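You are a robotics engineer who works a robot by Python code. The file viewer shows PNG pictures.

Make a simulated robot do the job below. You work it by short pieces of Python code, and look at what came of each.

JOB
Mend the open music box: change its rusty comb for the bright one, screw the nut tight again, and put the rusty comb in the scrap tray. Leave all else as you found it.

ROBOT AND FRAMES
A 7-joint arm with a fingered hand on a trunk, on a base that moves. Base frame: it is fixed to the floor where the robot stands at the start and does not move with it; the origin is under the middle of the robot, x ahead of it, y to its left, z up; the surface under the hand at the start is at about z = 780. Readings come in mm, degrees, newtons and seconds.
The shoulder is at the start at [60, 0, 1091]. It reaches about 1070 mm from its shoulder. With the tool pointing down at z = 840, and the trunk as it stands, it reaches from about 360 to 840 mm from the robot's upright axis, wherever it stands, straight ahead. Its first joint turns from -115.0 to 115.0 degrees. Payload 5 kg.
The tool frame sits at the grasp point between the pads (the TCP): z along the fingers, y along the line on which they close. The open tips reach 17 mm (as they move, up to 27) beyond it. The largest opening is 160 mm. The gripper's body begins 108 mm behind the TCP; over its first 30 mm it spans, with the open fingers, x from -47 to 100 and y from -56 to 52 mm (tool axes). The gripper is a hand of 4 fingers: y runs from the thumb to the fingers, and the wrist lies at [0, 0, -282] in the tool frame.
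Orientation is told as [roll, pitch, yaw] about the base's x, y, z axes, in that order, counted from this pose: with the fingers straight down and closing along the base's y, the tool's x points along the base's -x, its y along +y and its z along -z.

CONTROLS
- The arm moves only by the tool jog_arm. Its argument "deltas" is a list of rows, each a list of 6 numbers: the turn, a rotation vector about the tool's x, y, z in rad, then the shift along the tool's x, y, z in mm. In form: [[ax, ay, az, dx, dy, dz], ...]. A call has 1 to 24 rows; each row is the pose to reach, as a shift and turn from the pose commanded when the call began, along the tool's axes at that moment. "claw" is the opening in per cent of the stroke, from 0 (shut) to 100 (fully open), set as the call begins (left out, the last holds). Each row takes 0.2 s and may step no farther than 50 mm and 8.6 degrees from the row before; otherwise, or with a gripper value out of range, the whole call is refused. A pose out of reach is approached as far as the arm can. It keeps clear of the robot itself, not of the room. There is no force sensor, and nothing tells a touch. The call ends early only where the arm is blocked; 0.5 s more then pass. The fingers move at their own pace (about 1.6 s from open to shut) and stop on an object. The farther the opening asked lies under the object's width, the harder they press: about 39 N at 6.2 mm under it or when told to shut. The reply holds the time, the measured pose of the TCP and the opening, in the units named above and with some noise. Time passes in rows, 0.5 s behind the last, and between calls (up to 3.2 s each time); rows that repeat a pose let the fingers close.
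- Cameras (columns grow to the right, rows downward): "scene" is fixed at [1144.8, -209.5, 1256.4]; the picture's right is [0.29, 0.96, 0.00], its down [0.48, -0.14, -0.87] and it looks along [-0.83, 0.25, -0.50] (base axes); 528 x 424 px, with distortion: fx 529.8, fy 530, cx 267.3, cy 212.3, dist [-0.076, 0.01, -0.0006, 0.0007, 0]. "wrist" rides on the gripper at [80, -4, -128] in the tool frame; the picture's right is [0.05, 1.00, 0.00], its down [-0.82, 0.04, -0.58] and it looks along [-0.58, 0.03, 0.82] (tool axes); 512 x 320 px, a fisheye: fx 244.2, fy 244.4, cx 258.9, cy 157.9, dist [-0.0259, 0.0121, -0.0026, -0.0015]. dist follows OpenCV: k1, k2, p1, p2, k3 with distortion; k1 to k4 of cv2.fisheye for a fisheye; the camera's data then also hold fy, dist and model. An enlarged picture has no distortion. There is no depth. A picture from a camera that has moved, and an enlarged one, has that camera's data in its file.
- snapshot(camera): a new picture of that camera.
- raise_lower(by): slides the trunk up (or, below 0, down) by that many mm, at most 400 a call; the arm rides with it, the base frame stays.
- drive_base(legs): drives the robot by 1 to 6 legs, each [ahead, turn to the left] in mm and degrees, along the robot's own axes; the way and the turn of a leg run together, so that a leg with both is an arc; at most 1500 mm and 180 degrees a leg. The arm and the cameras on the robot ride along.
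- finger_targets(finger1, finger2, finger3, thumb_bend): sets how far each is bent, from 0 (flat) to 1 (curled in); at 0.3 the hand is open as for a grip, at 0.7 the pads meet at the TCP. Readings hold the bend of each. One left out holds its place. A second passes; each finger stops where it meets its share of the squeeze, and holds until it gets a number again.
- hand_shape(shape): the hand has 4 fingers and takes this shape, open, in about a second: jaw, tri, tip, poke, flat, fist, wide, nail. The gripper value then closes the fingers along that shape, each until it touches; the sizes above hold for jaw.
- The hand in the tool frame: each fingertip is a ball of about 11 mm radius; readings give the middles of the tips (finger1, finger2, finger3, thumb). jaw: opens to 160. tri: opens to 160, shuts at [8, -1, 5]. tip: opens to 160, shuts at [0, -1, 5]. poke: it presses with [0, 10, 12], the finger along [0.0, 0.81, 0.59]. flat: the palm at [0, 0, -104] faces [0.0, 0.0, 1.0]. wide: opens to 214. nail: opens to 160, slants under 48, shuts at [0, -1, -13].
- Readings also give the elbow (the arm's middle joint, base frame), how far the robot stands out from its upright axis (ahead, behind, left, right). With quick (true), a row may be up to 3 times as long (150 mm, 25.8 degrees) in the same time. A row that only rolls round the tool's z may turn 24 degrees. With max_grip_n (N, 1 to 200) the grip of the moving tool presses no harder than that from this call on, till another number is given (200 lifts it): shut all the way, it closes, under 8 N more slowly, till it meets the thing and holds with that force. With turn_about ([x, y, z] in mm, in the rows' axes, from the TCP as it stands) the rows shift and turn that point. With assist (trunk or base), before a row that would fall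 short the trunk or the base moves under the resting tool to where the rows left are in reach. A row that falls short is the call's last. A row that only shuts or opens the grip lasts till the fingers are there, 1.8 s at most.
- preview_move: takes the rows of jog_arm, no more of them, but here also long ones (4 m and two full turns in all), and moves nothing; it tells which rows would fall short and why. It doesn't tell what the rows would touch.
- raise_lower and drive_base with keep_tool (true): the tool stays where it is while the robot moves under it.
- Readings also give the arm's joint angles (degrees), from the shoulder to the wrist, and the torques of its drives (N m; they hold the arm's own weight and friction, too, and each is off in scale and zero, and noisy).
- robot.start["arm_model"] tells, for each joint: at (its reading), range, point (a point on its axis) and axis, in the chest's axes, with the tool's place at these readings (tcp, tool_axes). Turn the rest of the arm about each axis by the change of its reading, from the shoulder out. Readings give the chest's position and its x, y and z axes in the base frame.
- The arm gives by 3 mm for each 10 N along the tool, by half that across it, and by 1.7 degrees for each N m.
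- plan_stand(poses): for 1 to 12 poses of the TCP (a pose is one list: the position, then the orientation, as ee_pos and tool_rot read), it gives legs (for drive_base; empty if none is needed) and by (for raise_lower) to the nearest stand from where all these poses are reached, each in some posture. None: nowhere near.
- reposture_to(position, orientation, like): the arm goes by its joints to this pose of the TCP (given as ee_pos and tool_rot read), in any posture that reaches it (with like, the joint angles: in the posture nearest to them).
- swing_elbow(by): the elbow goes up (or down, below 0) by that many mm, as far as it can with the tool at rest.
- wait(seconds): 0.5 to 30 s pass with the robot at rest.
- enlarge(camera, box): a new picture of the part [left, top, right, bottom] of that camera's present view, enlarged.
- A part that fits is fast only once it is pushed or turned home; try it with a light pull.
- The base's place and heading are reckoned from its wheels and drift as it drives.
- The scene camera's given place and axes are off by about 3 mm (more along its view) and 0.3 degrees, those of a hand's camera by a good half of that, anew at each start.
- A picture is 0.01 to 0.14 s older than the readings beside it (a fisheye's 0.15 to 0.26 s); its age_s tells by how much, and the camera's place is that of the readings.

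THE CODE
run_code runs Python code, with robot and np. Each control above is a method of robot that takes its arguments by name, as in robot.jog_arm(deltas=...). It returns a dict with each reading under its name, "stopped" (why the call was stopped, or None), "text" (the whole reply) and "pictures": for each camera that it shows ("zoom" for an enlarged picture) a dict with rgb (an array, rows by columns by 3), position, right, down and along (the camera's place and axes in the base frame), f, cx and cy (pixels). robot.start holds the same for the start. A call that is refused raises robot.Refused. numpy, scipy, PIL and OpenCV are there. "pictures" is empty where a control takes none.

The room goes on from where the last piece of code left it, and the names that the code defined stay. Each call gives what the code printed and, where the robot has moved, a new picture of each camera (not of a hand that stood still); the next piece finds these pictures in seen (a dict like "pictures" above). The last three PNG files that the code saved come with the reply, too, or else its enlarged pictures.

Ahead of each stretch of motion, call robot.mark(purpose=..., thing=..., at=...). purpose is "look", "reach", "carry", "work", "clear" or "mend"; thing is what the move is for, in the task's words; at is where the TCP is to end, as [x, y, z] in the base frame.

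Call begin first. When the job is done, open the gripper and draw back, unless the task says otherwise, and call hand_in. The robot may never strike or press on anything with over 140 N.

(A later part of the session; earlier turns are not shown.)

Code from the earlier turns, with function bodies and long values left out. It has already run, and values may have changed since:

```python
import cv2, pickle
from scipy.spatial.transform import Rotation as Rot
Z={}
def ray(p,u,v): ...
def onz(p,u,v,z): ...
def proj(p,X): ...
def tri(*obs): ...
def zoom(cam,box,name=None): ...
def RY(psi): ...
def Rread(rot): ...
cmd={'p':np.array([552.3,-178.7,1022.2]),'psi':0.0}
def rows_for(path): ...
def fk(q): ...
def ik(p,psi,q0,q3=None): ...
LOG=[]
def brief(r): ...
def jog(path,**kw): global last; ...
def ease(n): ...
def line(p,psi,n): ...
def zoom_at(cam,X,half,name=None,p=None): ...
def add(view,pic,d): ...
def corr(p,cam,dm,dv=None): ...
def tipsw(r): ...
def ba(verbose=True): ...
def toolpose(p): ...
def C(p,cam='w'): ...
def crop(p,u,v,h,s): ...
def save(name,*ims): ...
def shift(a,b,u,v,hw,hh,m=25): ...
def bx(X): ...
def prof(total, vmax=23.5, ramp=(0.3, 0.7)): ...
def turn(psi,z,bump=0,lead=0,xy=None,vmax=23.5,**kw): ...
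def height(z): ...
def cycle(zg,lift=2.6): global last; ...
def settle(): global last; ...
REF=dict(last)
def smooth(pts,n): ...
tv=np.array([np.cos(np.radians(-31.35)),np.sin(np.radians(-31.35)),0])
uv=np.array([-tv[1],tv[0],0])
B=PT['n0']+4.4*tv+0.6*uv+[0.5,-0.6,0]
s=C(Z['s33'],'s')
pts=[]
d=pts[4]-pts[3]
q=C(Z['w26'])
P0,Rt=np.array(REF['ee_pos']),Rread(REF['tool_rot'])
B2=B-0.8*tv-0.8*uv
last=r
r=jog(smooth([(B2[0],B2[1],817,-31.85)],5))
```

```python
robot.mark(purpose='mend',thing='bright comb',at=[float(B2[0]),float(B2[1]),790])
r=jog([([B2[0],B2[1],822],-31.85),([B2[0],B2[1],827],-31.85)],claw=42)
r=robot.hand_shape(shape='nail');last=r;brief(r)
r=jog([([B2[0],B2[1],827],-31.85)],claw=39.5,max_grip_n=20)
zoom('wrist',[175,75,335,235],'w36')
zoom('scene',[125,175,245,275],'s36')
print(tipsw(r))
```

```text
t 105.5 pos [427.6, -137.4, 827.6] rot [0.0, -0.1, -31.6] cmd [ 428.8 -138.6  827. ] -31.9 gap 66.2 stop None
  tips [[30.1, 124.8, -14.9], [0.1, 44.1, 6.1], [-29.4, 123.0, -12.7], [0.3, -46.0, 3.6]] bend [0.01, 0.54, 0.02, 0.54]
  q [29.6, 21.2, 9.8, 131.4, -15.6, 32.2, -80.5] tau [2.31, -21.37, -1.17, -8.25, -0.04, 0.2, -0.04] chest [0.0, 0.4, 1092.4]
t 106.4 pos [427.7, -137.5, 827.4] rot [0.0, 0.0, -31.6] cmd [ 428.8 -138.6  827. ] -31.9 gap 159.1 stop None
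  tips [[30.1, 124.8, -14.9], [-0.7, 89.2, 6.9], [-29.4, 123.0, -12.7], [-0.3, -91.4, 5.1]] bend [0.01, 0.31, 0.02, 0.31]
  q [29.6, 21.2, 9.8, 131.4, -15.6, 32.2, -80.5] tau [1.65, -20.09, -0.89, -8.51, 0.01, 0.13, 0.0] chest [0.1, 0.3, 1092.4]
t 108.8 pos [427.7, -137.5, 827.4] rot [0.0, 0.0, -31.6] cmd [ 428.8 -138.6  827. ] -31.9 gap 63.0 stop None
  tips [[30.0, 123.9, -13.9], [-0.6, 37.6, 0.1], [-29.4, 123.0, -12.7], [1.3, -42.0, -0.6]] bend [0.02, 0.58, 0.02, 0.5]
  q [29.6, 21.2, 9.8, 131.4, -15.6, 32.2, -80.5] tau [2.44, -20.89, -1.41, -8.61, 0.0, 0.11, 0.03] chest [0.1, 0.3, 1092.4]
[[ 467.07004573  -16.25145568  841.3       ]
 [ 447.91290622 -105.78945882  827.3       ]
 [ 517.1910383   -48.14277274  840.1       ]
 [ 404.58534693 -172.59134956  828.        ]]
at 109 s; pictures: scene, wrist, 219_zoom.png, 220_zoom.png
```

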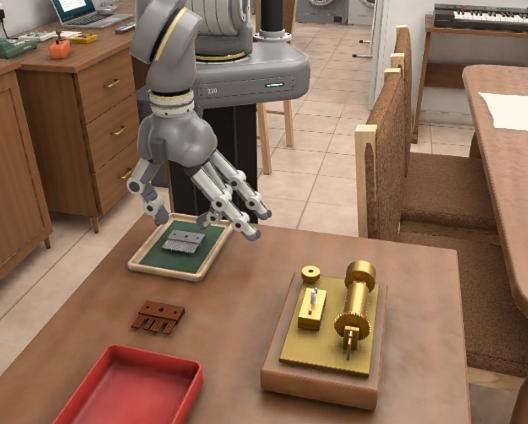

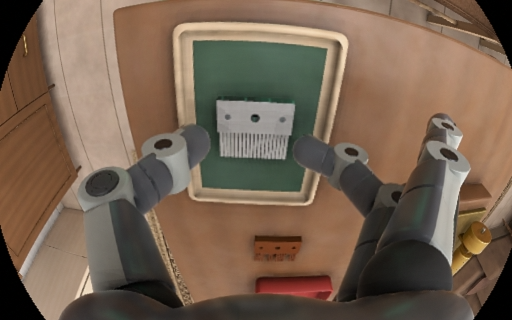

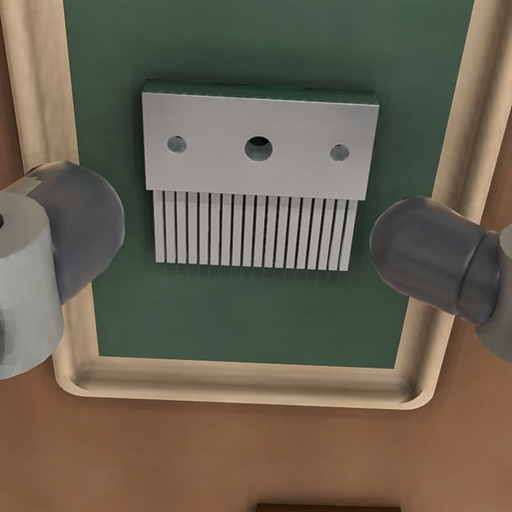

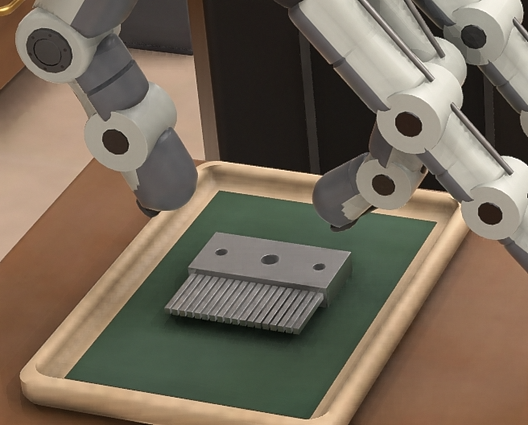

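```python
s=C(seen['scene'],'s');T=tipsw(last);print(proj(s,T))
u,v=proj(s,T[1])[0];zoom('scene',[u-20,v-22,u+28,v+18],'f37')
u,v=proj(s,T[3])[0];zoom('scene',[u-28,v-24,u+20,v+16],'t37')
for k,i in(('f37',1),('t37',3)):
    q=C(Z[k],'s');print(q['f'],proj(q,T[i]),proj(q,T[i]+[0,0,-10]),proj(q,T[i]+10*uv),proj(q,T[i]+10*tv))
```

```text
[[265.17675468 213.15828417]
 [206.50512303 223.63522511]
 [254.02105135 233.75263753]
 [160.03542236 216.1514257 ]]
5618.0 [[216.28788618 229.84661162]] [[220.59120736 287.75633924]] [[280.85431563 238.5659081 ]] [[192.27391277 264.85225113]]
5594.4 [[307.69741918 256.43227165]] [[314.8290861  313.27104694]] [[369.23706724 264.71077968]] [[279.37989678 289.7026634 ]]
at 109 s; pictures: 222_zoom.png, 223_zoom.png
```

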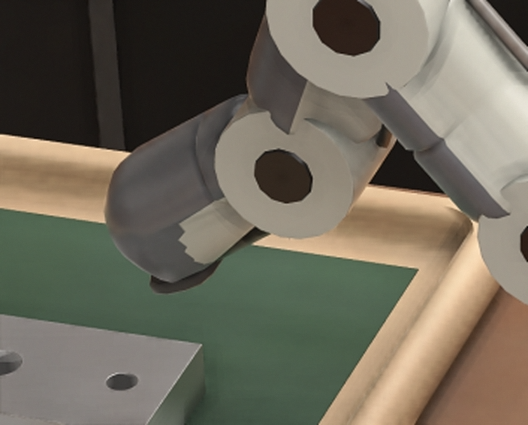

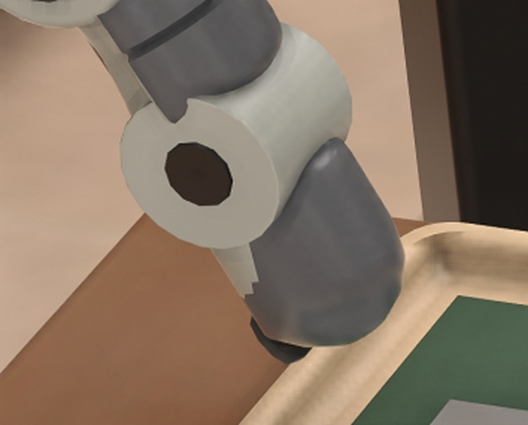

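```python
settle()
zoom('wrist',[175,75,335,235],'w37')
q=C(Z['w37']);P0,Rt=np.array(last['ee_pos']),Rread(last['tool_rot'])
print(proj(q,tipsw(last)))
for a,k,b in [((421,246),'f37',(173,213)),((62,220),'t37',(327,271))]:
    X,e=tri((q,*a),(C(Z[k],'s'),*b));print((Rt.T@(X-P0)).round(1),e)
q=C(Z['w33']);L=[l for l in LOG if abs(l['clock']-99.4)<0.05][0];P1,R1=np.array(L['ee_pos']),Rread(L['tool_rot'])
print(proj(q,tipsw(L)),proj(C(Z['s33'],'s'),tipsw(L)))
```

```text
t 109.3 pos [427.7, -137.5, 827.4] rot [0.0, 0.0, -31.6] cmd [ 428.8 -138.6  827. ] -31.9 gap 62.8 stop None
  tips [[30.0, 123.9, -13.9], [-0.7, 42.1, -0.1], [-29.5, 125.3, -14.9], [0.3, -44.1, -2.2]] bend [0.02, 0.56, 0.01, 0.45]
  q [29.6, 21.2, 9.8, 131.4, -15.6, 32.2, -80.5] tau [1.49, -20.51, -1.03, -8.61, 0.01, 0.1, 0.01] chest [0.1, 0.3, 1092.4]
[[981.02205308 159.77372226]
 [464.88770348 242.46229441]
 [823.69292268 403.81751796]
 [ 52.14882815 225.65944486]]
[-0.9 31.8 -2.2] [0.5916184139156265, 0.5916184139156196]
[  0.9 -40.8   0.7] [1.960998902880168, 1.9609989028802717]
[[942.33126074 212.04420088]
 [450.17765313 273.3066482 ]
 [802.77078927 451.41564195]
 [ 65.98551717 262.29931549]] [[712.71902832  76.33938073]
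 [406.27772024 154.24905462]
 [662.60011947 186.59332138]
 [121.47268564 107.10897747]]
at 109 s; pictures: scene, wrist, 225_zoom.png
```

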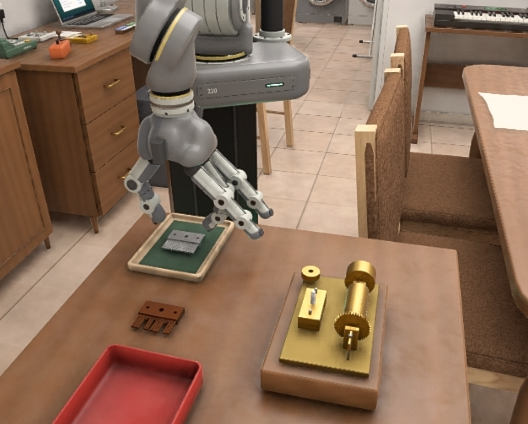

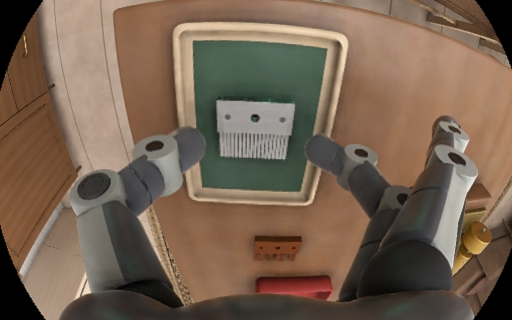

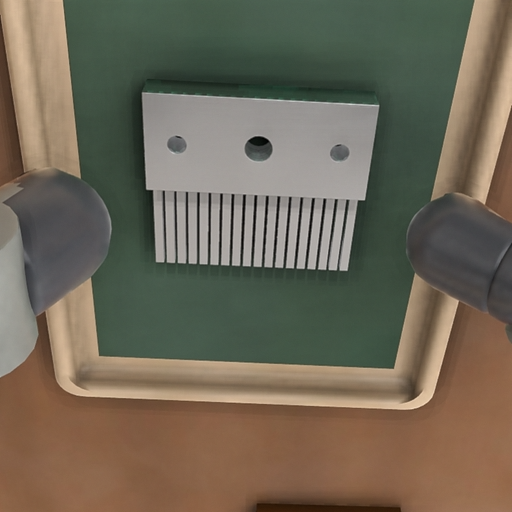

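```python
settle()
s=C(seen['scene'],'s');T=tipsw(last)
u,v=proj(s,T[1])[0];zoom('scene',[u-20,v-22,u+28,v+18],'f37')
u,v=proj(s,T[3])[0];zoom('scene',[u-28,v-24,u+20,v+16],'t37')
for k,i in(('f37',1),('t37',3)):
    q=C(Z[k],'s');print(q['f'],proj(q,T[i]),proj(q,T[i]+[0,0,-10]),proj(q,T[i]+10*uv),proj(q,T[i]+10*tv))
```

```text
t 109.8 pos [427.6, -137.5, 827.4] rot [0.0, 0.0, -31.6] cmd [ 428.8 -138.6  827. ] -31.9 gap 62.8 stop None
  tips [[30.0, 123.9, -13.9], [-0.7, 42.1, -0.1], [-29.5, 125.3, -14.9], [0.3, -44.1, -2.2]] bend [0.02, 0.56, 0.01, 0.45]
  q [29.6, 21.2, 9.8, 131.4, -15.6, 32.2, -80.5] tau [1.81, -20.58, -1.07, -8.72, 0.02, 0.17, 0.03] chest [0.1, 0.3, 1092.4]
5618.0 [[223.79734808 232.67125988]] [[227.93242885 290.64145841]] [[288.52783986 241.40995512]] [[200.04350773 267.75366804]]
5606.1 [[312.44089816 258.84424011]] [[319.69797942 315.92278046]] [[374.14470984 267.12988307]] [[283.85659884 292.14778412]]
at 110 s; pictures: scene, wrist, 228_zoom.png, 229_zoom.png
```

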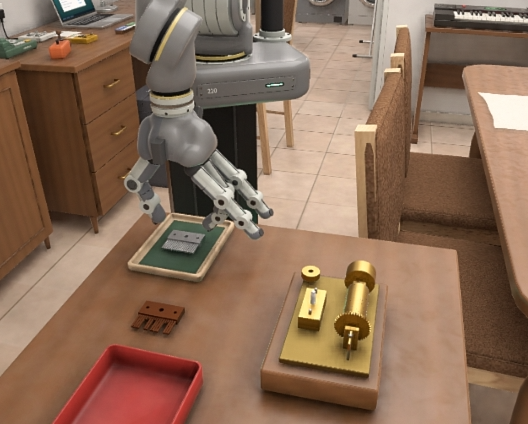

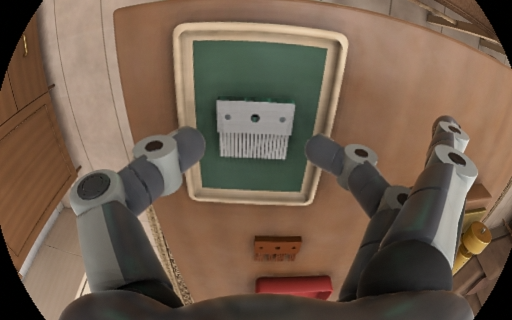

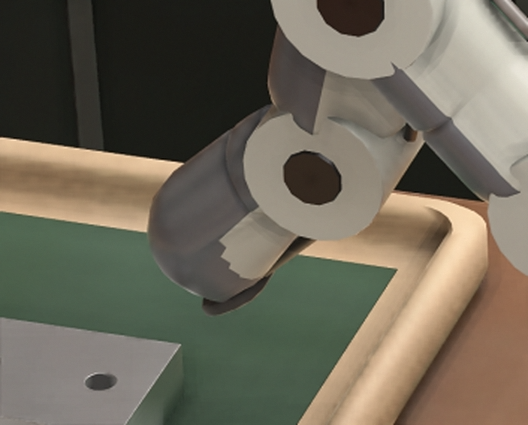

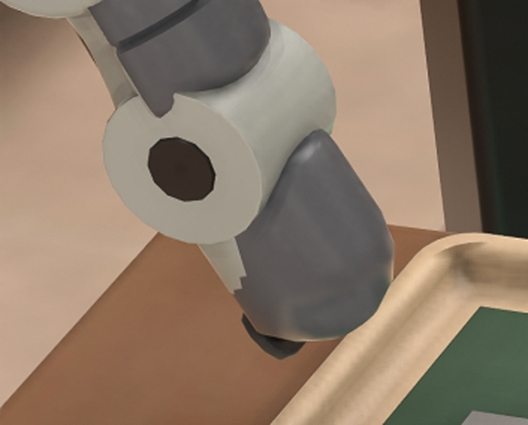

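```python
def camdir(p,u,v):
    o,d=ray(p,u,v);R=np.stack([p['right'],p['down'],p['along']],1);c=R.T@d;return c/c[2]
def blob(p,u,v,h=22,dark=True):
    g=cv2.cvtColor(p['rgb'],cv2.COLOR_RGB2GRAY).astype(float)[v-h:v+h,u-h:u+h]
    bg=np.median(np.r_[g[0],g[-1],g[:,0],g[:,-1]])
    m=(np.abs(g-bg)>0.2*bg).astype(np.uint8)
    cs,_=cv2.findContours(cv2.resize(m,None,fx=1,fy=1),cv2.RETR_EXTERNAL,cv2.CHAIN_APPROX_NONE)
    c=max(cs,key=cv2.contourArea);e=cv2.fitEllipse(cv2.convexHull(c)) if len(cv2.convexHull(c))>4 else cv2.fitEllipse(c)
    return e[0][0]+u-h,e[0][1]+v-h
for k,A,Bp in [('w26',(126,220),(373,231)),('w27',(125,220),(372,231)),('w28',(165,239),(353,246))]:
    a=blob(Z[k],*A);b=blob(Z[k],*Bp);print(k,np.round(a,1),np.round(b,1),(camdir(Z[k],*a)*150).round(2),(camdir(Z[k],*b)*150).round(2))
for k,A in [('w21',(262,287)),('w22',(262,287)),('w23z',(262,327)),('w24',(259,288))]:
    a=blob(Z[k],*A,h=36);print(k,np.round(a,1),(camdir(Z[k],*a)*145).round(2))
```

```text
w26 [125.8 220.6] [372.4 230.7] [-21.65 -12.62 150.  ] [ 17.56 -11.02 150.  ]
w27 [125.4 220.2] [371.8 230.3] [-21.71 -12.69 150.  ] [ 17.46 -11.08 150.  ]
w28 [165.3 238.5] [352.7 246.3] [-21.72 -12.78 150.  ] [ 17.45 -11.15 150.  ]
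w21 [262.5 286.3] [ -1.68  -7.7  145.  ]
w22 [262.4 286.4] [ -1.68  -7.68 145.  ]
w23z [260.5 328.3] [ -1.94  -7.45 145.  ]
w24 [257.6 288.9] [ -2.26  -7.39 145.  ]
at 110 s; pictures: none, as the robot has not moved
```

```python
r=robot.finger_targets(finger1=0,finger2=0.68,finger3=0,thumb_bend=0.43);last=r;brief(r)
settle()
def tipzooms(tag):
    s=C(robot.snapshot(camera='scene')['pictures']['scene'],'s');T=tipsw(last)
    u,v=proj(s,T[1])[0];zoom('scene',[u-20,v-22,u+28,v+18],'f'+tag)
    u,v=proj(s,T[3])[0];zoom('scene',[u-28,v-24,u+20,v+16],'t'+tag)
    for k,i in(('f'+tag,1),('t'+tag,3)):
        q=C(Z[k],'s');c=proj(q,T[i])[0];print(k,c.round(0),'down10',(proj(q,T[i]+[0,0,-10])[0]-c).round(1),'u10',(proj(q,T[i]+10*uv)[0]-c).round(1),'t10',(proj(q,T[i]+10*tv)[0]-c).round(1))
tipzooms('38')
```

```text
t 111.1 pos [427.7, -137.5, 827.4] rot [0.0, 0.0, -31.6] cmd [ 428.8 -138.6  827. ] -31.9 gap 180.8 stop None
  tips [[30.6, 125.7, -15.7], [1.0, 26.8, 6.7], [-30.2, 126.2, -16.0], [0.8, -66.6, 4.4]] bend [0.0, 0.62, 0.0, 0.45]
  q [29.6, 21.2, 9.8, 131.4, -15.6, 32.2, -80.5] tau [1.63, -20.23, -1.61, -8.64, -0.09, 0.17, 0.03] chest [0.1, 0.3, 1092.4]
t 111.6 pos [427.7, -137.5, 827.4] rot [0.0, 0.0, -31.6] cmd [ 428.8 -138.6  827. ] -31.9 gap 181.1 stop None
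  tips [[30.6, 125.7, -15.7], [0.0, 16.0, 6.6], [-30.2, 126.2, -16.0], [0.8, -66.6, 4.4]] bend [0.0, 0.67, 0.0, 0.45]
  q [29.6, 21.2, 9.8, 131.4, -15.6, 32.2, -80.5] tau [1.81, -20.29, -1.29, -8.76, 0.01, 0.14, 0.02] chest [0.1, 0.3, 1092.4]
f38 [222. 236.] down10 [ 5.1 57.2] u10 [63.5  8.7] t10 [-25.1  34.8]
t38 [310. 255.] down10 [ 7.9 56.3] u10 [60.6  8.2] t10 [-29.5  33.1]
at 112 s; pictures: scene, wrist, 234_zoom.png, 235_zoom.png
```

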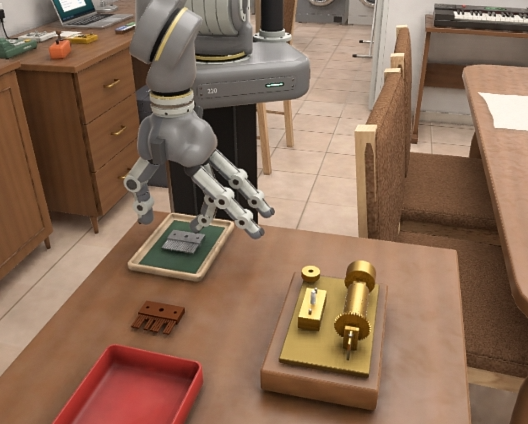

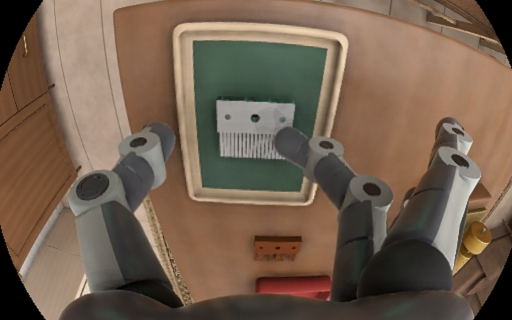

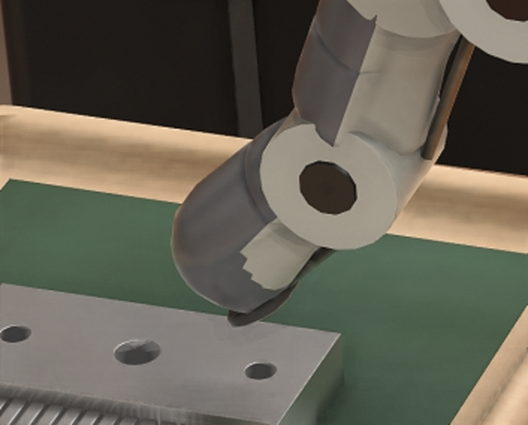

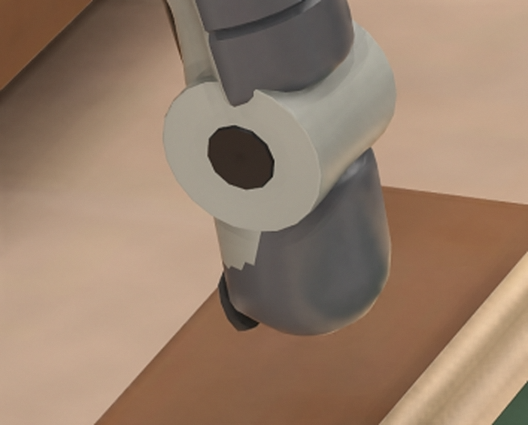

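```python
cmd['tilt']=0.0;cmd['pit']=0.0
def RR(psi,tilt=0,pit=0): return RY(psi)@Rot.from_euler('xy',[tilt,pit],degrees=True).as_matrix()
def rows_for(path):
    R=RR(cmd['psi'],cmd['tilt'],cmd['pit']);out=[]
    for e in path:
        p,psi=e[0],e[1];tl=e[2] if len(e)>2 else cmd['tilt'];pt=e[3] if len(e)>3 else cmd['pit']
        d=R.T@(np.array(p,float)-cmd['p'])
        if tl==0 and pt==0 and cmd['tilt']==0 and cmd['pit']==0: rv=[0,0,-np.radians(psi-cmd['psi'])]
        else: rv=Rot.from_matrix(R.T@RR(psi,tl,pt)).as_rotvec()
        out.append([*map(float,rv),*map(float,d)])
    return out
def jog(path,**kw):
    global last
    r=robot.jog_arm(deltas=rows_for(path),**kw)
    e=path[-1];cmd['p']=np.array(e[0],float);cmd['psi']=float(e[1])
    if len(e)>2: cmd['tilt']=float(e[2])
    if len(e)>3: cmd['pit']=float(e[3])
    last=r;brief(r)
    if r['stopped']: print(r['text'])
    return r
def tilted(path,tilt,pit=None,upto=1.0):
    n=len(path);pit=cmd['pit'] if pit is None else pit;out=[]
    for i,e in enumerate(path):
        f=min(1,(i+1)/n/upto);out.append((e[0],e[1],cmd['tilt']+(tilt-cmd['tilt'])*f,cmd['pit']+(pit-cmd['pit'])*f))
    return out
z=zoom('wrist',[175,75,335,235],'w38');q=C(z)
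P0,Rt=np.array(last['ee_pos']),Rread(last['tool_rot'])
H=[onz(q,u,v,795.8) for u,v in[(177,144),(259,148),(340,152.5)]]
for X in H: print(X.round(2),(Rt.T@(X-P0)).round(2))
print(np.degrees(np.arctan2(*(H[2]-H[0])[[1,0]])))
for nm,a,k,b in [('f',None,'f38',(238,246)),('t',None,'t38',(310,258))]:
    o,d=ray(C(Z[k],'s'),*b);oo=Rt.T@(o-P0);dd=Rt.T@d;print(nm,(oo+dd*(0-oo[0])/dd[0]).round(1))
print(proj(q,tipsw(last)))
```

```text
[ 413.07 -154.3   795.8 ] [  3.65 -21.98  31.6 ]
[ 423.5 -137.4  795.8] [ 3.63 -2.12 31.6 ]
[ 434.   -120.65  795.8 ] [ 3.47 17.65 31.6 ]
58.13307863329065
f [ 0.  18.5  8. ]
t [  0.  -66.2   4.3]
[[1001.7132158   161.82090303]
 [ 340.15710835  217.69887449]
 [ 829.22955385  409.81822507]
 [ -47.83015176  202.41573559]]
at 112 s; pictures: 237_zoom.png
```

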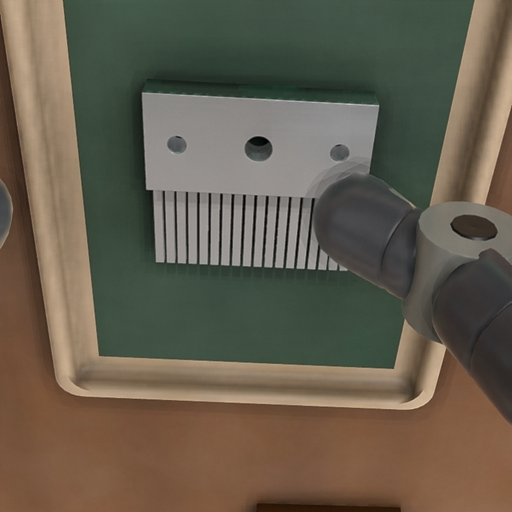

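```python
Xc=cmd['p']+RR(cmd['psi'])@np.array([3.6,-2.1,31.6])
Rf=RR(-32.1,-2.2)
P=Xc-Rf@np.array([4.4,-23.4,10.0]);P[2]=801.8
print(Xc,P)
robot.mark(purpose='reach',thing='bright comb',at=list(map(float,P)))
r=jog(tilted(smooth([(P[0],P[1],822,-32.1),(P[0],P[1],P[2],-32.1)],10),-2.2,upto=0.5))
zoom('wrist',[135,75,295,235],'w39')
zoom('scene',[135,205,225,280],'s39')
print(tipsw(r))
```

```text
[ 424.60859017 -138.48563557  795.4       ] [ 440.55749568 -121.34093886  801.8       ]
rows 10 max step 5.9 0.1
t 114.1 pos [440.7, -120.2, 803.1] rot [1.4, 0.1, -32.1] cmd [ 440.6 -121.3  801.8] -32.1 gap 184.7 stop None
  tips [[30.6, 125.7, -15.7], [0.7, 15.5, 5.9], [-30.2, 126.2, -16.0], [0.1, -70.2, 3.2]] bend [0.0, 0.68, 0.0, 0.43]
  q [27.8, 25.2, 10.1, 130.5, -14.1, 28.3, -77.4] tau [1.97, -19.24, -3.53, -7.15, -0.27, 0.14, -0.01] chest [-0.1, 0.5, 1092.4]
[[ 481.37888027    2.16986231  821.91981665]
 [ 448.40967516 -106.57431966  797.58169011]
 [ 533.14600113  -29.72218619  822.12582674]
 [ 403.356524   -179.52627907  798.18599834]]
at 114 s; pictures: scene, wrist, 239_zoom.png, 240_zoom.png
```

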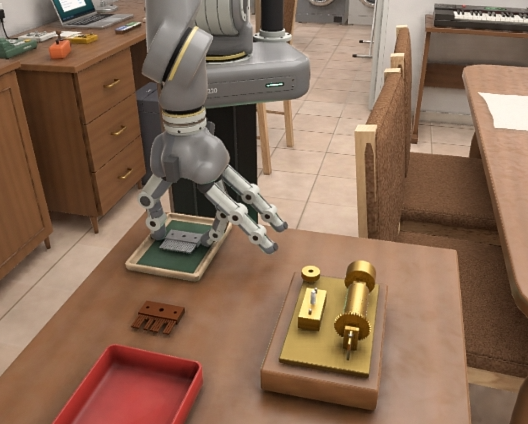

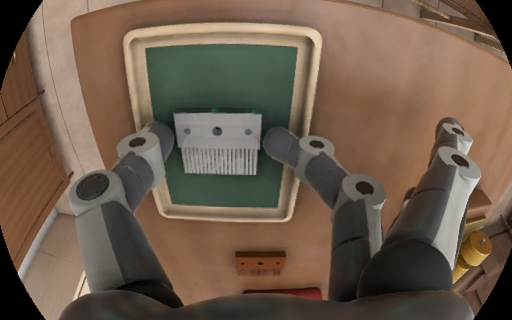

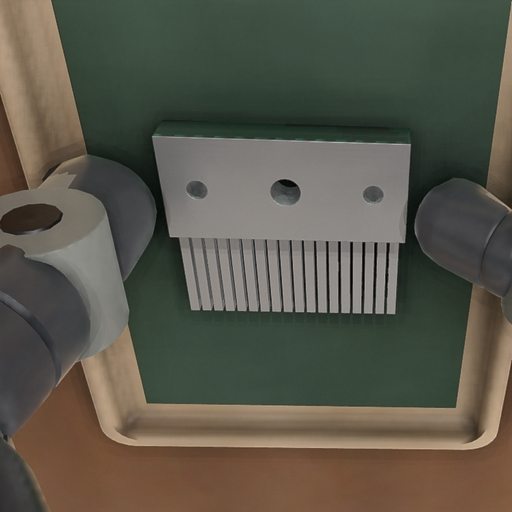

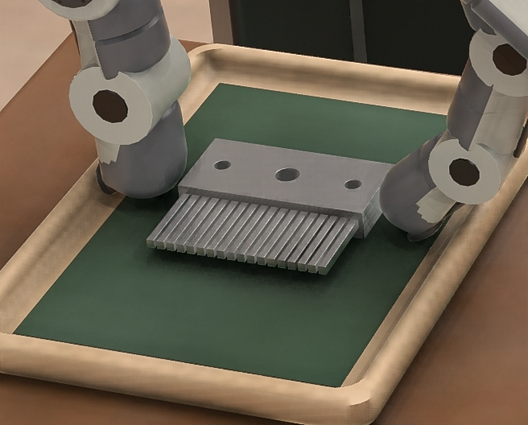

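```python
r=jog([([P[0],P[1],799.6],-32.1)],max_grip_n=13)
r=robot.finger_targets(finger2=0.705,thumb_bend=0.48);last=r;brief(r)
settle()
zoom('wrist',[135,75,295,235],'w40')
zoom('scene',[135,205,225,280],'s40')
print(tipsw(last))
```

```text
t 114.8 pos [440.8, -121.3, 801.6] rot [2.0, -0.1, -32.0] cmd [ 440.6 -121.3  799.6] -32.1 gap 183.3 stop None
  tips [[30.6, 125.7, -15.7], [0.7, 15.5, 5.9], [-30.2, 126.2, -16.0], [-0.3, -68.6, 3.4]] bend [0.0, 0.68, 0.0, 0.45]
  q [28.8, 25.3, 10.7, 130.7, -13.5, 27.8, -78.3] tau [1.43, -16.63, -2.06, -5.42, -0.02, 0.28, 0.04] chest [-0.1, 0.5, 1092.2]
t 115.9 pos [439.9, -122.6, 803.6] rot [1.7, -0.1, -32.0] cmd [ 440.6 -121.3  799.6] -32.1 gap 172.9 stop None
  tips [[30.6, 125.7, -15.7], [-0.3, 14.5, 7.0], [-30.2, 126.2, -16.0], [0.1, -58.2, 3.6]] bend [0.0, 0.68, 0.0, 0.48]
  q [28.5, 25.1, 10.4, 130.7, -13.9, 28.1, -78.1] tau [1.32, -15.55, 0.76, -5.11, 0.45, -0.31, -0.01] chest [-0.4, 0.3, 1092.1]
t 116.4 pos [439.8, -122.6, 803.7] rot [1.7, -0.1, -32.0] cmd [ 440.6 -121.3  799.6] -32.1 gap 172.9 stop None
  tips [[30.6, 125.7, -15.7], [-0.3, 14.5, 7.0], [-30.2, 126.2, -16.0], [0.1, -58.2, 3.6]] bend [0.0, 0.68, 0.0, 0.48]
  q [28.6, 25.1, 10.4, 130.7, -13.8, 28.1, -78.2] tau [-0.03, -14.88, 0.71, -5.51, 0.33, -0.31, 0.0] chest [-0.4, 0.3, 1092.1]
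[[ 480.15573885   -0.20879198  823.06870006]
 [ 447.85462602 -110.29765508  797.13377512]
 [ 531.97664557  -32.01125322  823.48951662]
 [ 408.95194484 -171.79603838  798.37484268]]
at 116 s; pictures: scene, wrist, 245_zoom.png, 246_zoom.png
```

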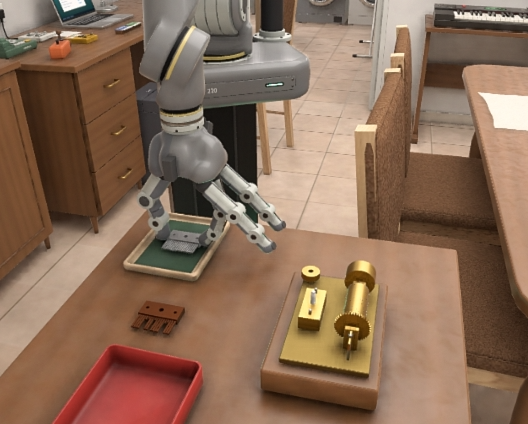

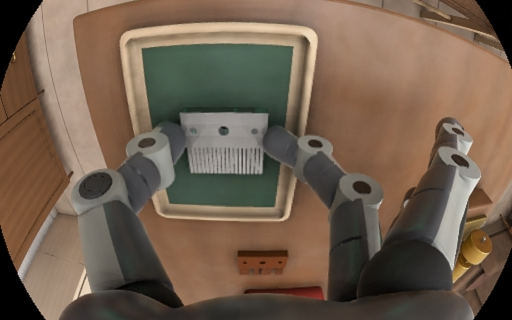

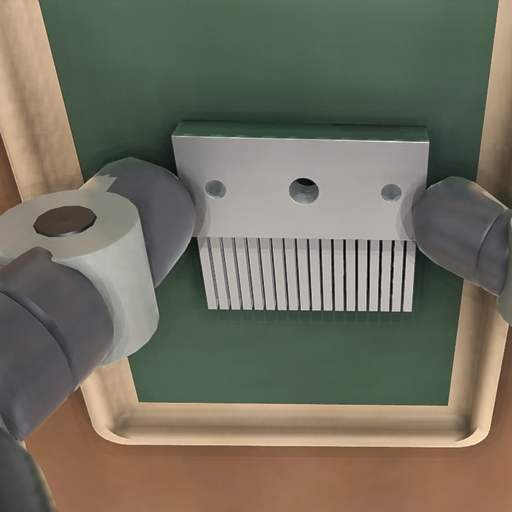

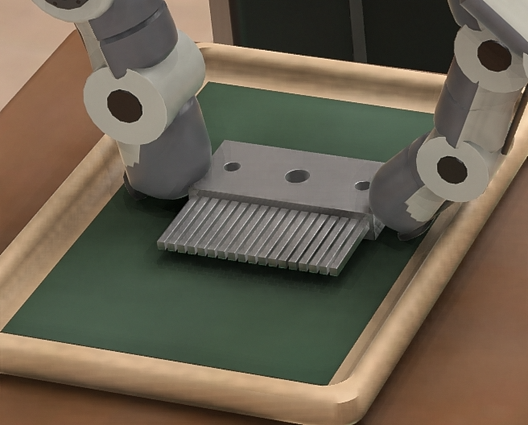

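```python
robot.mark(purpose='carry',thing='bright comb',at=[672,-8,862])
r=jog(smooth([(P[0],P[1],813,-32.1)],6))
zoom('wrist',[135,75,295,235],'w41')
zoom('scene',[135,200,225,275],'s41')
print([shift(Z['w40'],Z['w41'],u,v,22,18) for u,v in [(304,190),(215,189),(391,193),(215,300),(402,302)]])
```

```text
rows 6 max step 3.1 0.0
t 118.1 pos [440.7, -120.1, 811.7] rot [2.2, 0.1, -31.9] cmd [ 440.6 -121.3  813. ] -32.1 gap 172.4 stop None
  tips [[30.6, 125.7, -15.7], [0.3, 11.6, 9.0], [-30.2, 126.2, -16.0], [0.1, -58.2, 3.6]] bend [0.0, 0.69, 0.0, 0.48]
  q [29.5, 23.9, 11.4, 130.7, -13.3, 29.5, -79.3] tau [1.73, -21.29, -0.83, -8.44, -0.07, 0.04, 0.01] chest [0.4, 0.4, 1092.1]
[(6.82, -15.09, 0.98), (10.01, -15.67, 0.77), (2.95, -15.46, 0.87), (8.24, -17.68, 0.96), (2.14, -17.3, 0.96)]
at 118 s; pictures: scene, wrist, 249_zoom.png, 250_zoom.png
```

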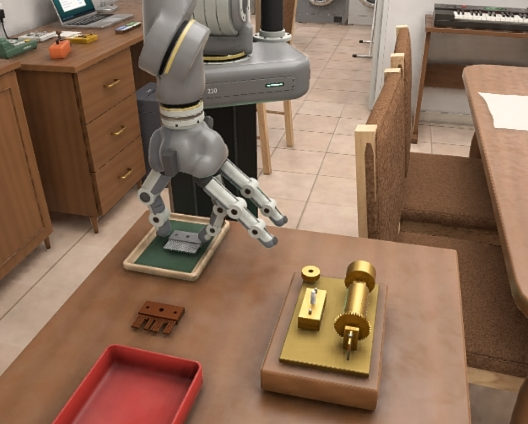

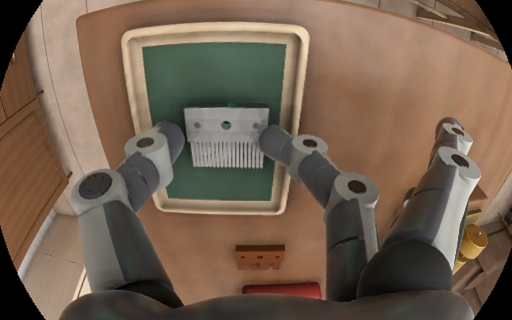

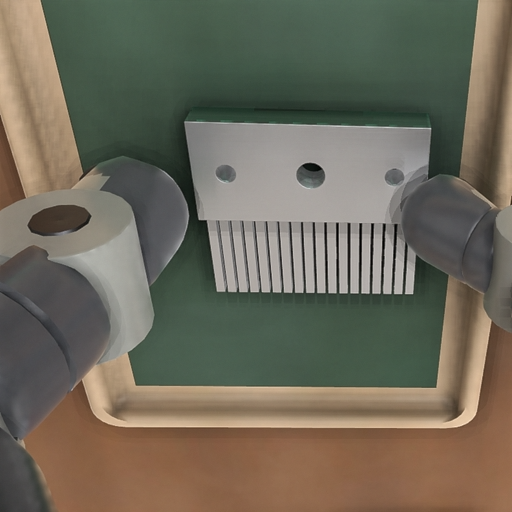

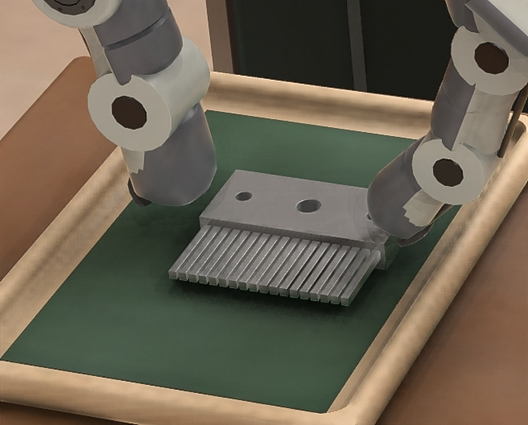

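```python
settle()
z=zoom('wrist',[135,75,295,235],'w42');q=C(z)
zoom('scene',[135,200,225,275],'s42')
P0,Rt=np.array(last['ee_pos']),Rread(last['tool_rot'])
H=[onz(q,*blob(z,u,v,h),795.8) for u,v,h in[(226,173,16),(311,175,20),(394,177,12)]]
for X in H: print(X.round(2),(Rt.T@(X-P0)).round(2))
print(np.degrees(np.arctan2(*(H[1]-H[0])[[1,0]])))
for nm,a,zz in [('cBL',(185,121),795.8),('cBR',(431,128),795.8),('feltR',(455,190),786.8),('footR',(477,190),786.3),('feltL',(86,190),786.8)]:
    X=onz(q,*a,zz);print(nm,(Rt.T@(X-P0)).round(1))
z2=zoom('scene',[290,255,340,305],'s42n');print(shift(Z['s24'],z2,234,132,30,22))
```

```text
t 118.6 pos [440.8, -120.1, 811.6] rot [2.2, 0.1, -31.9] cmd [ 440.6 -121.3  813. ] -32.1 gap 172.0 stop None
  tips [[30.6, 125.7, -15.7], [0.3, 11.6, 9.0], [-30.2, 126.2, -16.0], [0.1, -56.5, 3.9]] bend [0.0, 0.69, 0.0, 0.48]
  q [29.5, 23.9, 11.4, 130.7, -13.3, 29.5, -79.3] tau [1.79, -21.0, -0.3, -8.5, 0.01, 0.06, -0.01] chest [-0.1, -1.1, 1091.6]
[ 415.77 -150.8   795.8 ] [  5.   -39.86  14.29]
[ 426.08 -133.86  795.8 ] [  5.2  -20.06  15.05]
[ 436.44 -117.02  795.8 ] [ 5.3  -0.29 15.81]
58.677636057531835
cBL [ 17.9 -47.5  14. ]
cBR [18.1  7.5 16.1]
feltR [-2.6 15.6 25.4]
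footR [-2.7 21.3 26.1]
feltL [ -5.4 -77.2  21.8]
(-4.36, 1.13, 0.99)
at 119 s; pictures: scene, wrist, 253_zoom.png, 254_zoom.png, 255_zoom.png
```

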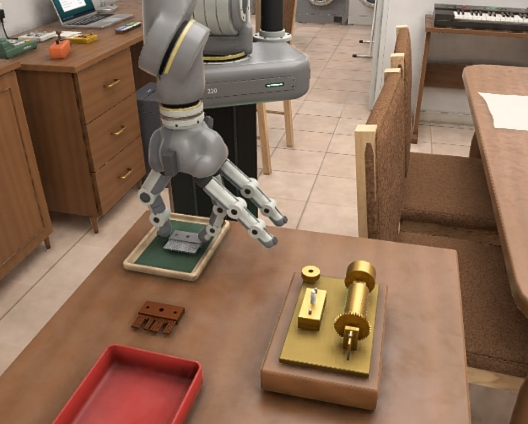

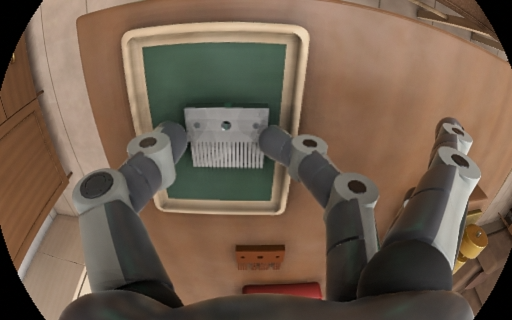

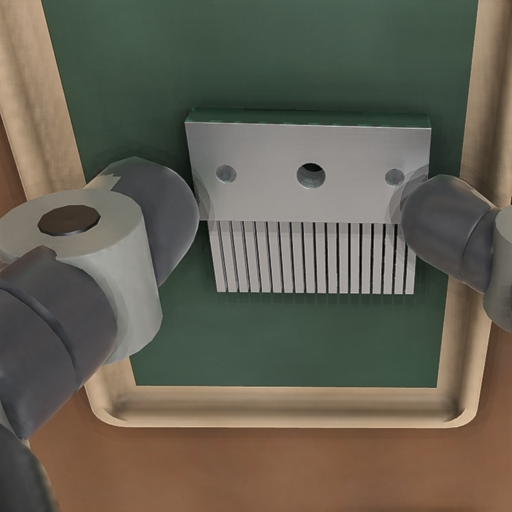

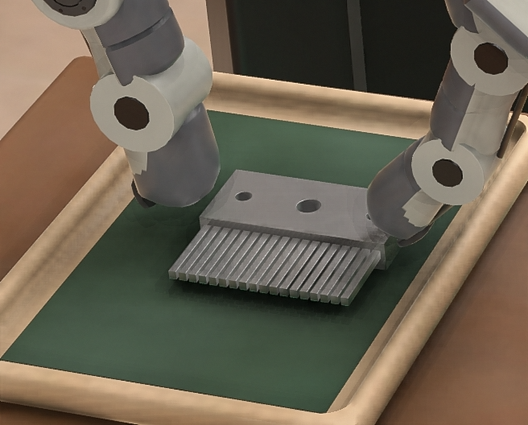

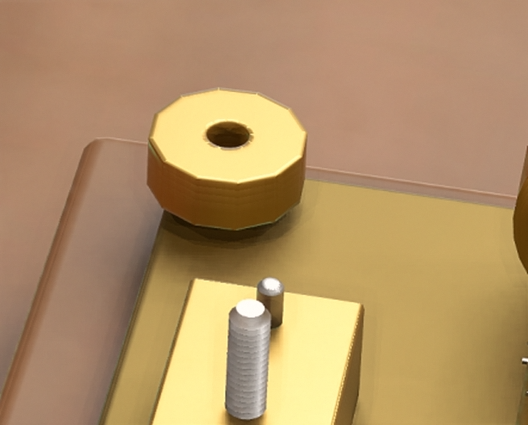

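```python
robot.mark(purpose='mend',thing='bright comb',at=[443,-116,803])
r=robot.finger_targets(thumb_bend=0.435);last=r;brief(r)
P=cmd['p']+5.8*uv-0.8*tv
r=jog([([P[0],P[1],813],-31.7),([P[0],P[1],809],-31.6),([P[0],P[1],804.5],-31.6),([P[0],P[1],801.8],-31.6)],max_grip_n=16)
zoom('scene',[135,205,225,280],'s43')
print(tipsw(last))
```

```text
t 119.4 pos [440.8, -120.1, 811.5] rot [2.2, 0.1, -31.9] cmd [ 440.6 -121.3  813. ] -32.1 gap 182.1 stop None
  tips [[30.6, 125.7, -15.7], [0.3, 11.6, 9.0], [-30.2, 126.2, -16.0], [-0.2, -66.9, 4.0]] bend [0.0, 0.69, 0.0, 0.44]
  q [29.5, 24.0, 11.4, 130.7, -13.3, 29.5, -79.3] tau [1.67, -21.14, -0.89, -7.97, 0.04, 0.03, 0.06] chest [-0.1, -1.1, 1091.6]
t 120.7 pos [443.2, -115.7, 804.5] rot [1.8, 0.0, -31.5] cmd [ 442.9 -116.   801.8] -31.6 gap 183.1 stop None
  tips [[30.6, 125.7, -15.7], [-0.2, 8.0, 7.0], [-30.2, 126.2, -16.0], [0.2, -69.0, 4.3]] bend [0.0, 0.71, 0.0, 0.44]
  q [27.8, 25.2, 10.8, 130.6, -13.9, 28.1, -77.5] tau [2.45, -19.03, -2.33, -5.73, -0.19, 0.0, -0.01] chest [-0.5, -0.8, 1091.7]
[[ 482.49720279    6.99196085  824.14058541]
 [ 447.66333851 -108.79926969  797.75474015]
 [ 534.59392153  -24.35787679  824.45614276]
 [ 407.06543261 -174.28347858  798.03477941]]
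at 121 s; pictures: scene, wrist, 259_zoom.png
```

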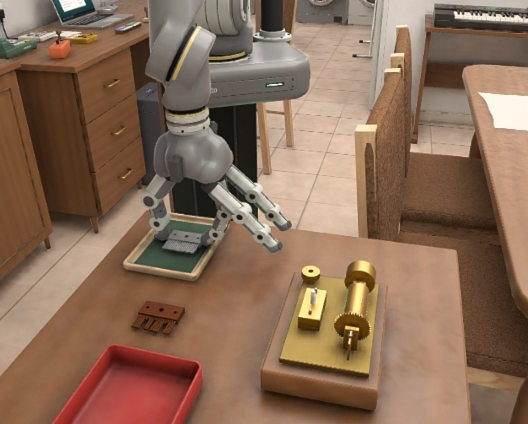

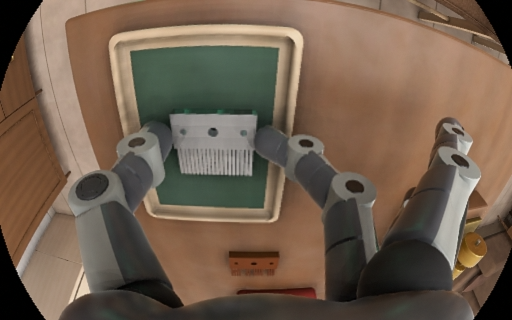

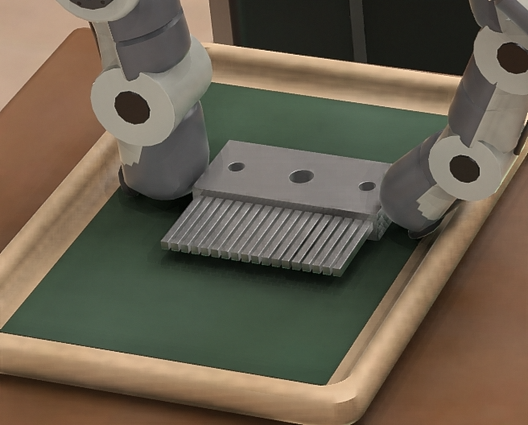

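```python
r=robot.finger_targets(thumb_bend=0.56);last=r;brief(r)
settle()
zoom('wrist',[135,75,295,235],'w44')
zoom('scene',[135,205,225,280],'s44')
print(tipsw(last))
```

```text
t 121.8 pos [440.4, -116.2, 803.3] rot [1.8, -0.1, -31.5] cmd [ 442.9 -116.   801.8] -31.6 gap 178.7 stop None
  tips [[30.6, 125.7, -15.7], [0.1, 8.2, 7.2], [-30.2, 126.2, -16.0], [0.3, -64.2, 4.8]] bend [0.0, 0.7, 0.0, 0.46]
  q [27.8, 25.0, 10.7, 130.7, -14.0, 28.2, -77.6] tau [1.46, -17.07, 0.59, -6.04, 0.33, -0.27, -0.08] chest [-0.5, 0.4, 1091.0]
t 122.3 pos [440.4, -116.2, 803.3] rot [1.8, -0.1, -31.5] cmd [ 442.9 -116.   801.8] -31.6 gap 178.6 stop None
  tips [[30.6, 125.7, -15.7], [0.1, 8.2, 7.2], [-30.2, 126.2, -16.0], [0.3, -64.2, 4.8]] bend [0.0, 0.7, 0.0, 0.46]
  q [27.9, 25.0, 10.7, 130.7, -14.0, 28.2, -77.6] tau [1.08, -16.67, 0.12, -6.3, 0.16, -0.04, -0.11] chest [-0.5, 0.4, 1091.0]
[[ 479.66801465    6.50984737  822.88714845]
 [ 444.72560316 -108.97304768  796.36095703]
 [ 531.76418484  -24.83965412  823.30882128]
 [ 406.70527106 -170.63339871  796.48528456]]
at 122 s; pictures: scene, wrist, 263_zoom.png, 264_zoom.png
```

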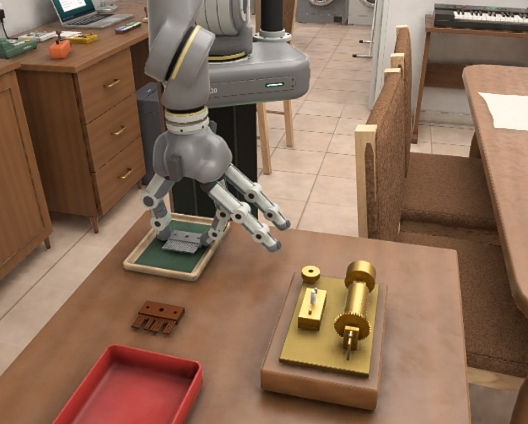

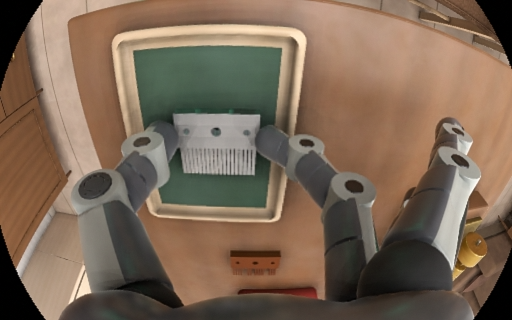

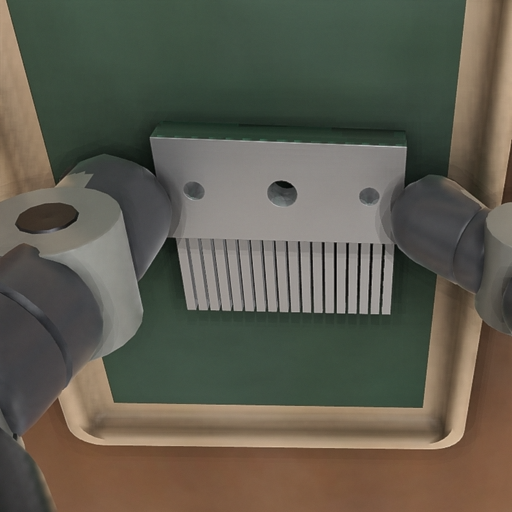

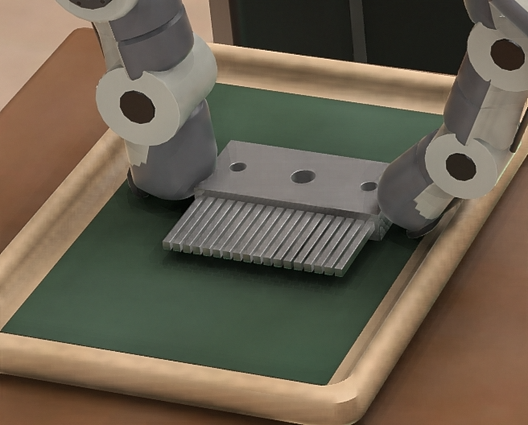

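```python
robot.mark(purpose='carry',thing='bright comb',at=[672,-8,862])
r=jog([([P[0],P[1],z_],-31.6) for z_ in (802.6,803.4,804.2,805,805.8,806.7,808,809.5,811,812)])
zoom('wrist',[135,75,295,235],'w45')
zoom('scene',[135,205,225,280],'s45')
print([shift(Z['w44'],Z['w45'],u,v,22,18) for u,v in [(282,193),(194,190),(369,196),(195,300),(380,304)]])
```

```text
t 124.8 pos [442.3, -116.9, 811.6] rot [2.0, 0.0, -31.6] cmd [ 442.9 -116.   812. ] -31.6 gap 168.1 stop None
  tips [[30.6, 125.7, -15.7], [0.0, 8.1, 7.8], [-30.2, 126.2, -16.0], [0.9, -52.9, 4.6]] bend [0.0, 0.7, 0.0, 0.51]
  q [28.7, 24.0, 11.4, 130.6, -13.7, 29.6, -78.7] tau [1.15, -20.82, -0.82, -8.08, -0.02, 0.02, 0.12] chest [-0.1, 0.4, 1091.0]
[(17.4, -16.25, 0.97), (20.57, -16.12, 0.85), (13.96, -16.75, 0.77), (18.22, -17.96, 0.97), (12.43, -17.96, 0.93)]
at 125 s; pictures: scene, wrist, 267_zoom.png, 268_zoom.png
```

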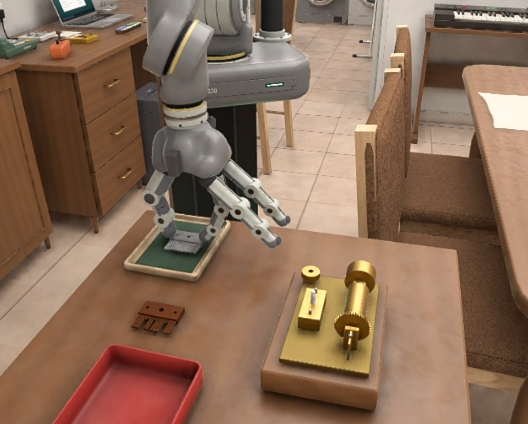

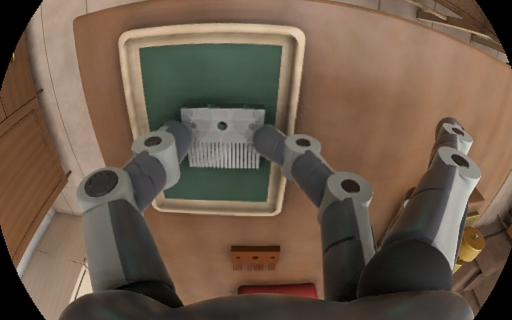

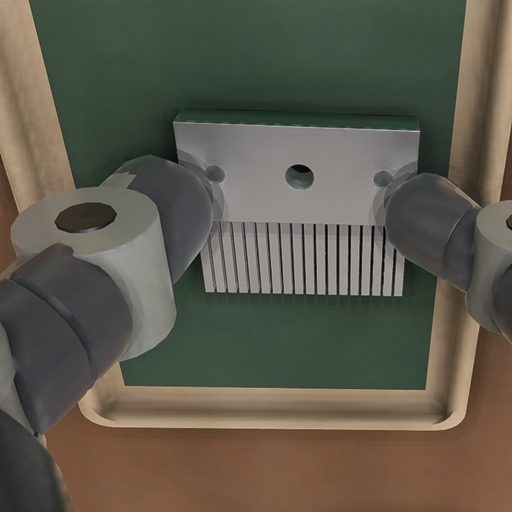

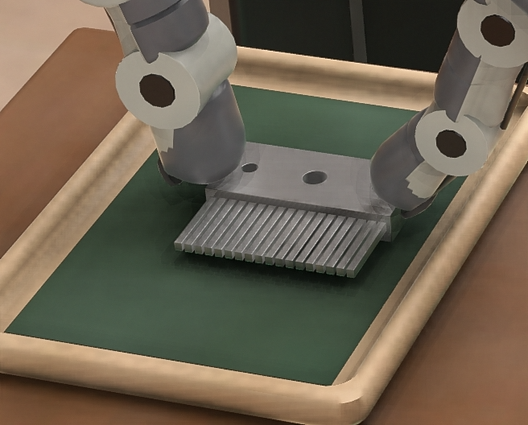

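```python
r=robot.wait(seconds=1.5);last=r;brief(r)
zoom('wrist',[135,75,295,235],'w46')
zoom('scene',[135,205,225,280],'s46')
print(tipsw(last))
```

```text
t 126.3 pos [441.4, -116.4, 811.8] rot [2.2, 0.0, -31.7] cmd [ 442.9 -116.   812. ] -31.6 gap 159.0 stop None
  tips [[30.6, 125.7, -15.7], [-0.1, 8.8, 9.0], [-30.2, 126.2, -16.0], [0.4, -44.8, 5.5]] bend [0.0, 0.7, 0.0, 0.55]
  q [29.1, 23.9, 11.6, 130.6, -13.4, 29.6, -79.0] tau [1.9, -18.57, -0.33, -7.68, 0.16, -0.09, 0.03] chest [-0.2, 0.4, 1091.0]
[[ 481.05158513    6.03478597  832.31377539]
 [ 446.2873686  -108.67698108  803.14444647]
 [ 533.03739124  -25.49859665  832.63274817]
 [ 417.64684175 -154.09841986  804.58428011]]
at 126 s; pictures: scene, wrist, 271_zoom.png, 272_zoom.png
```

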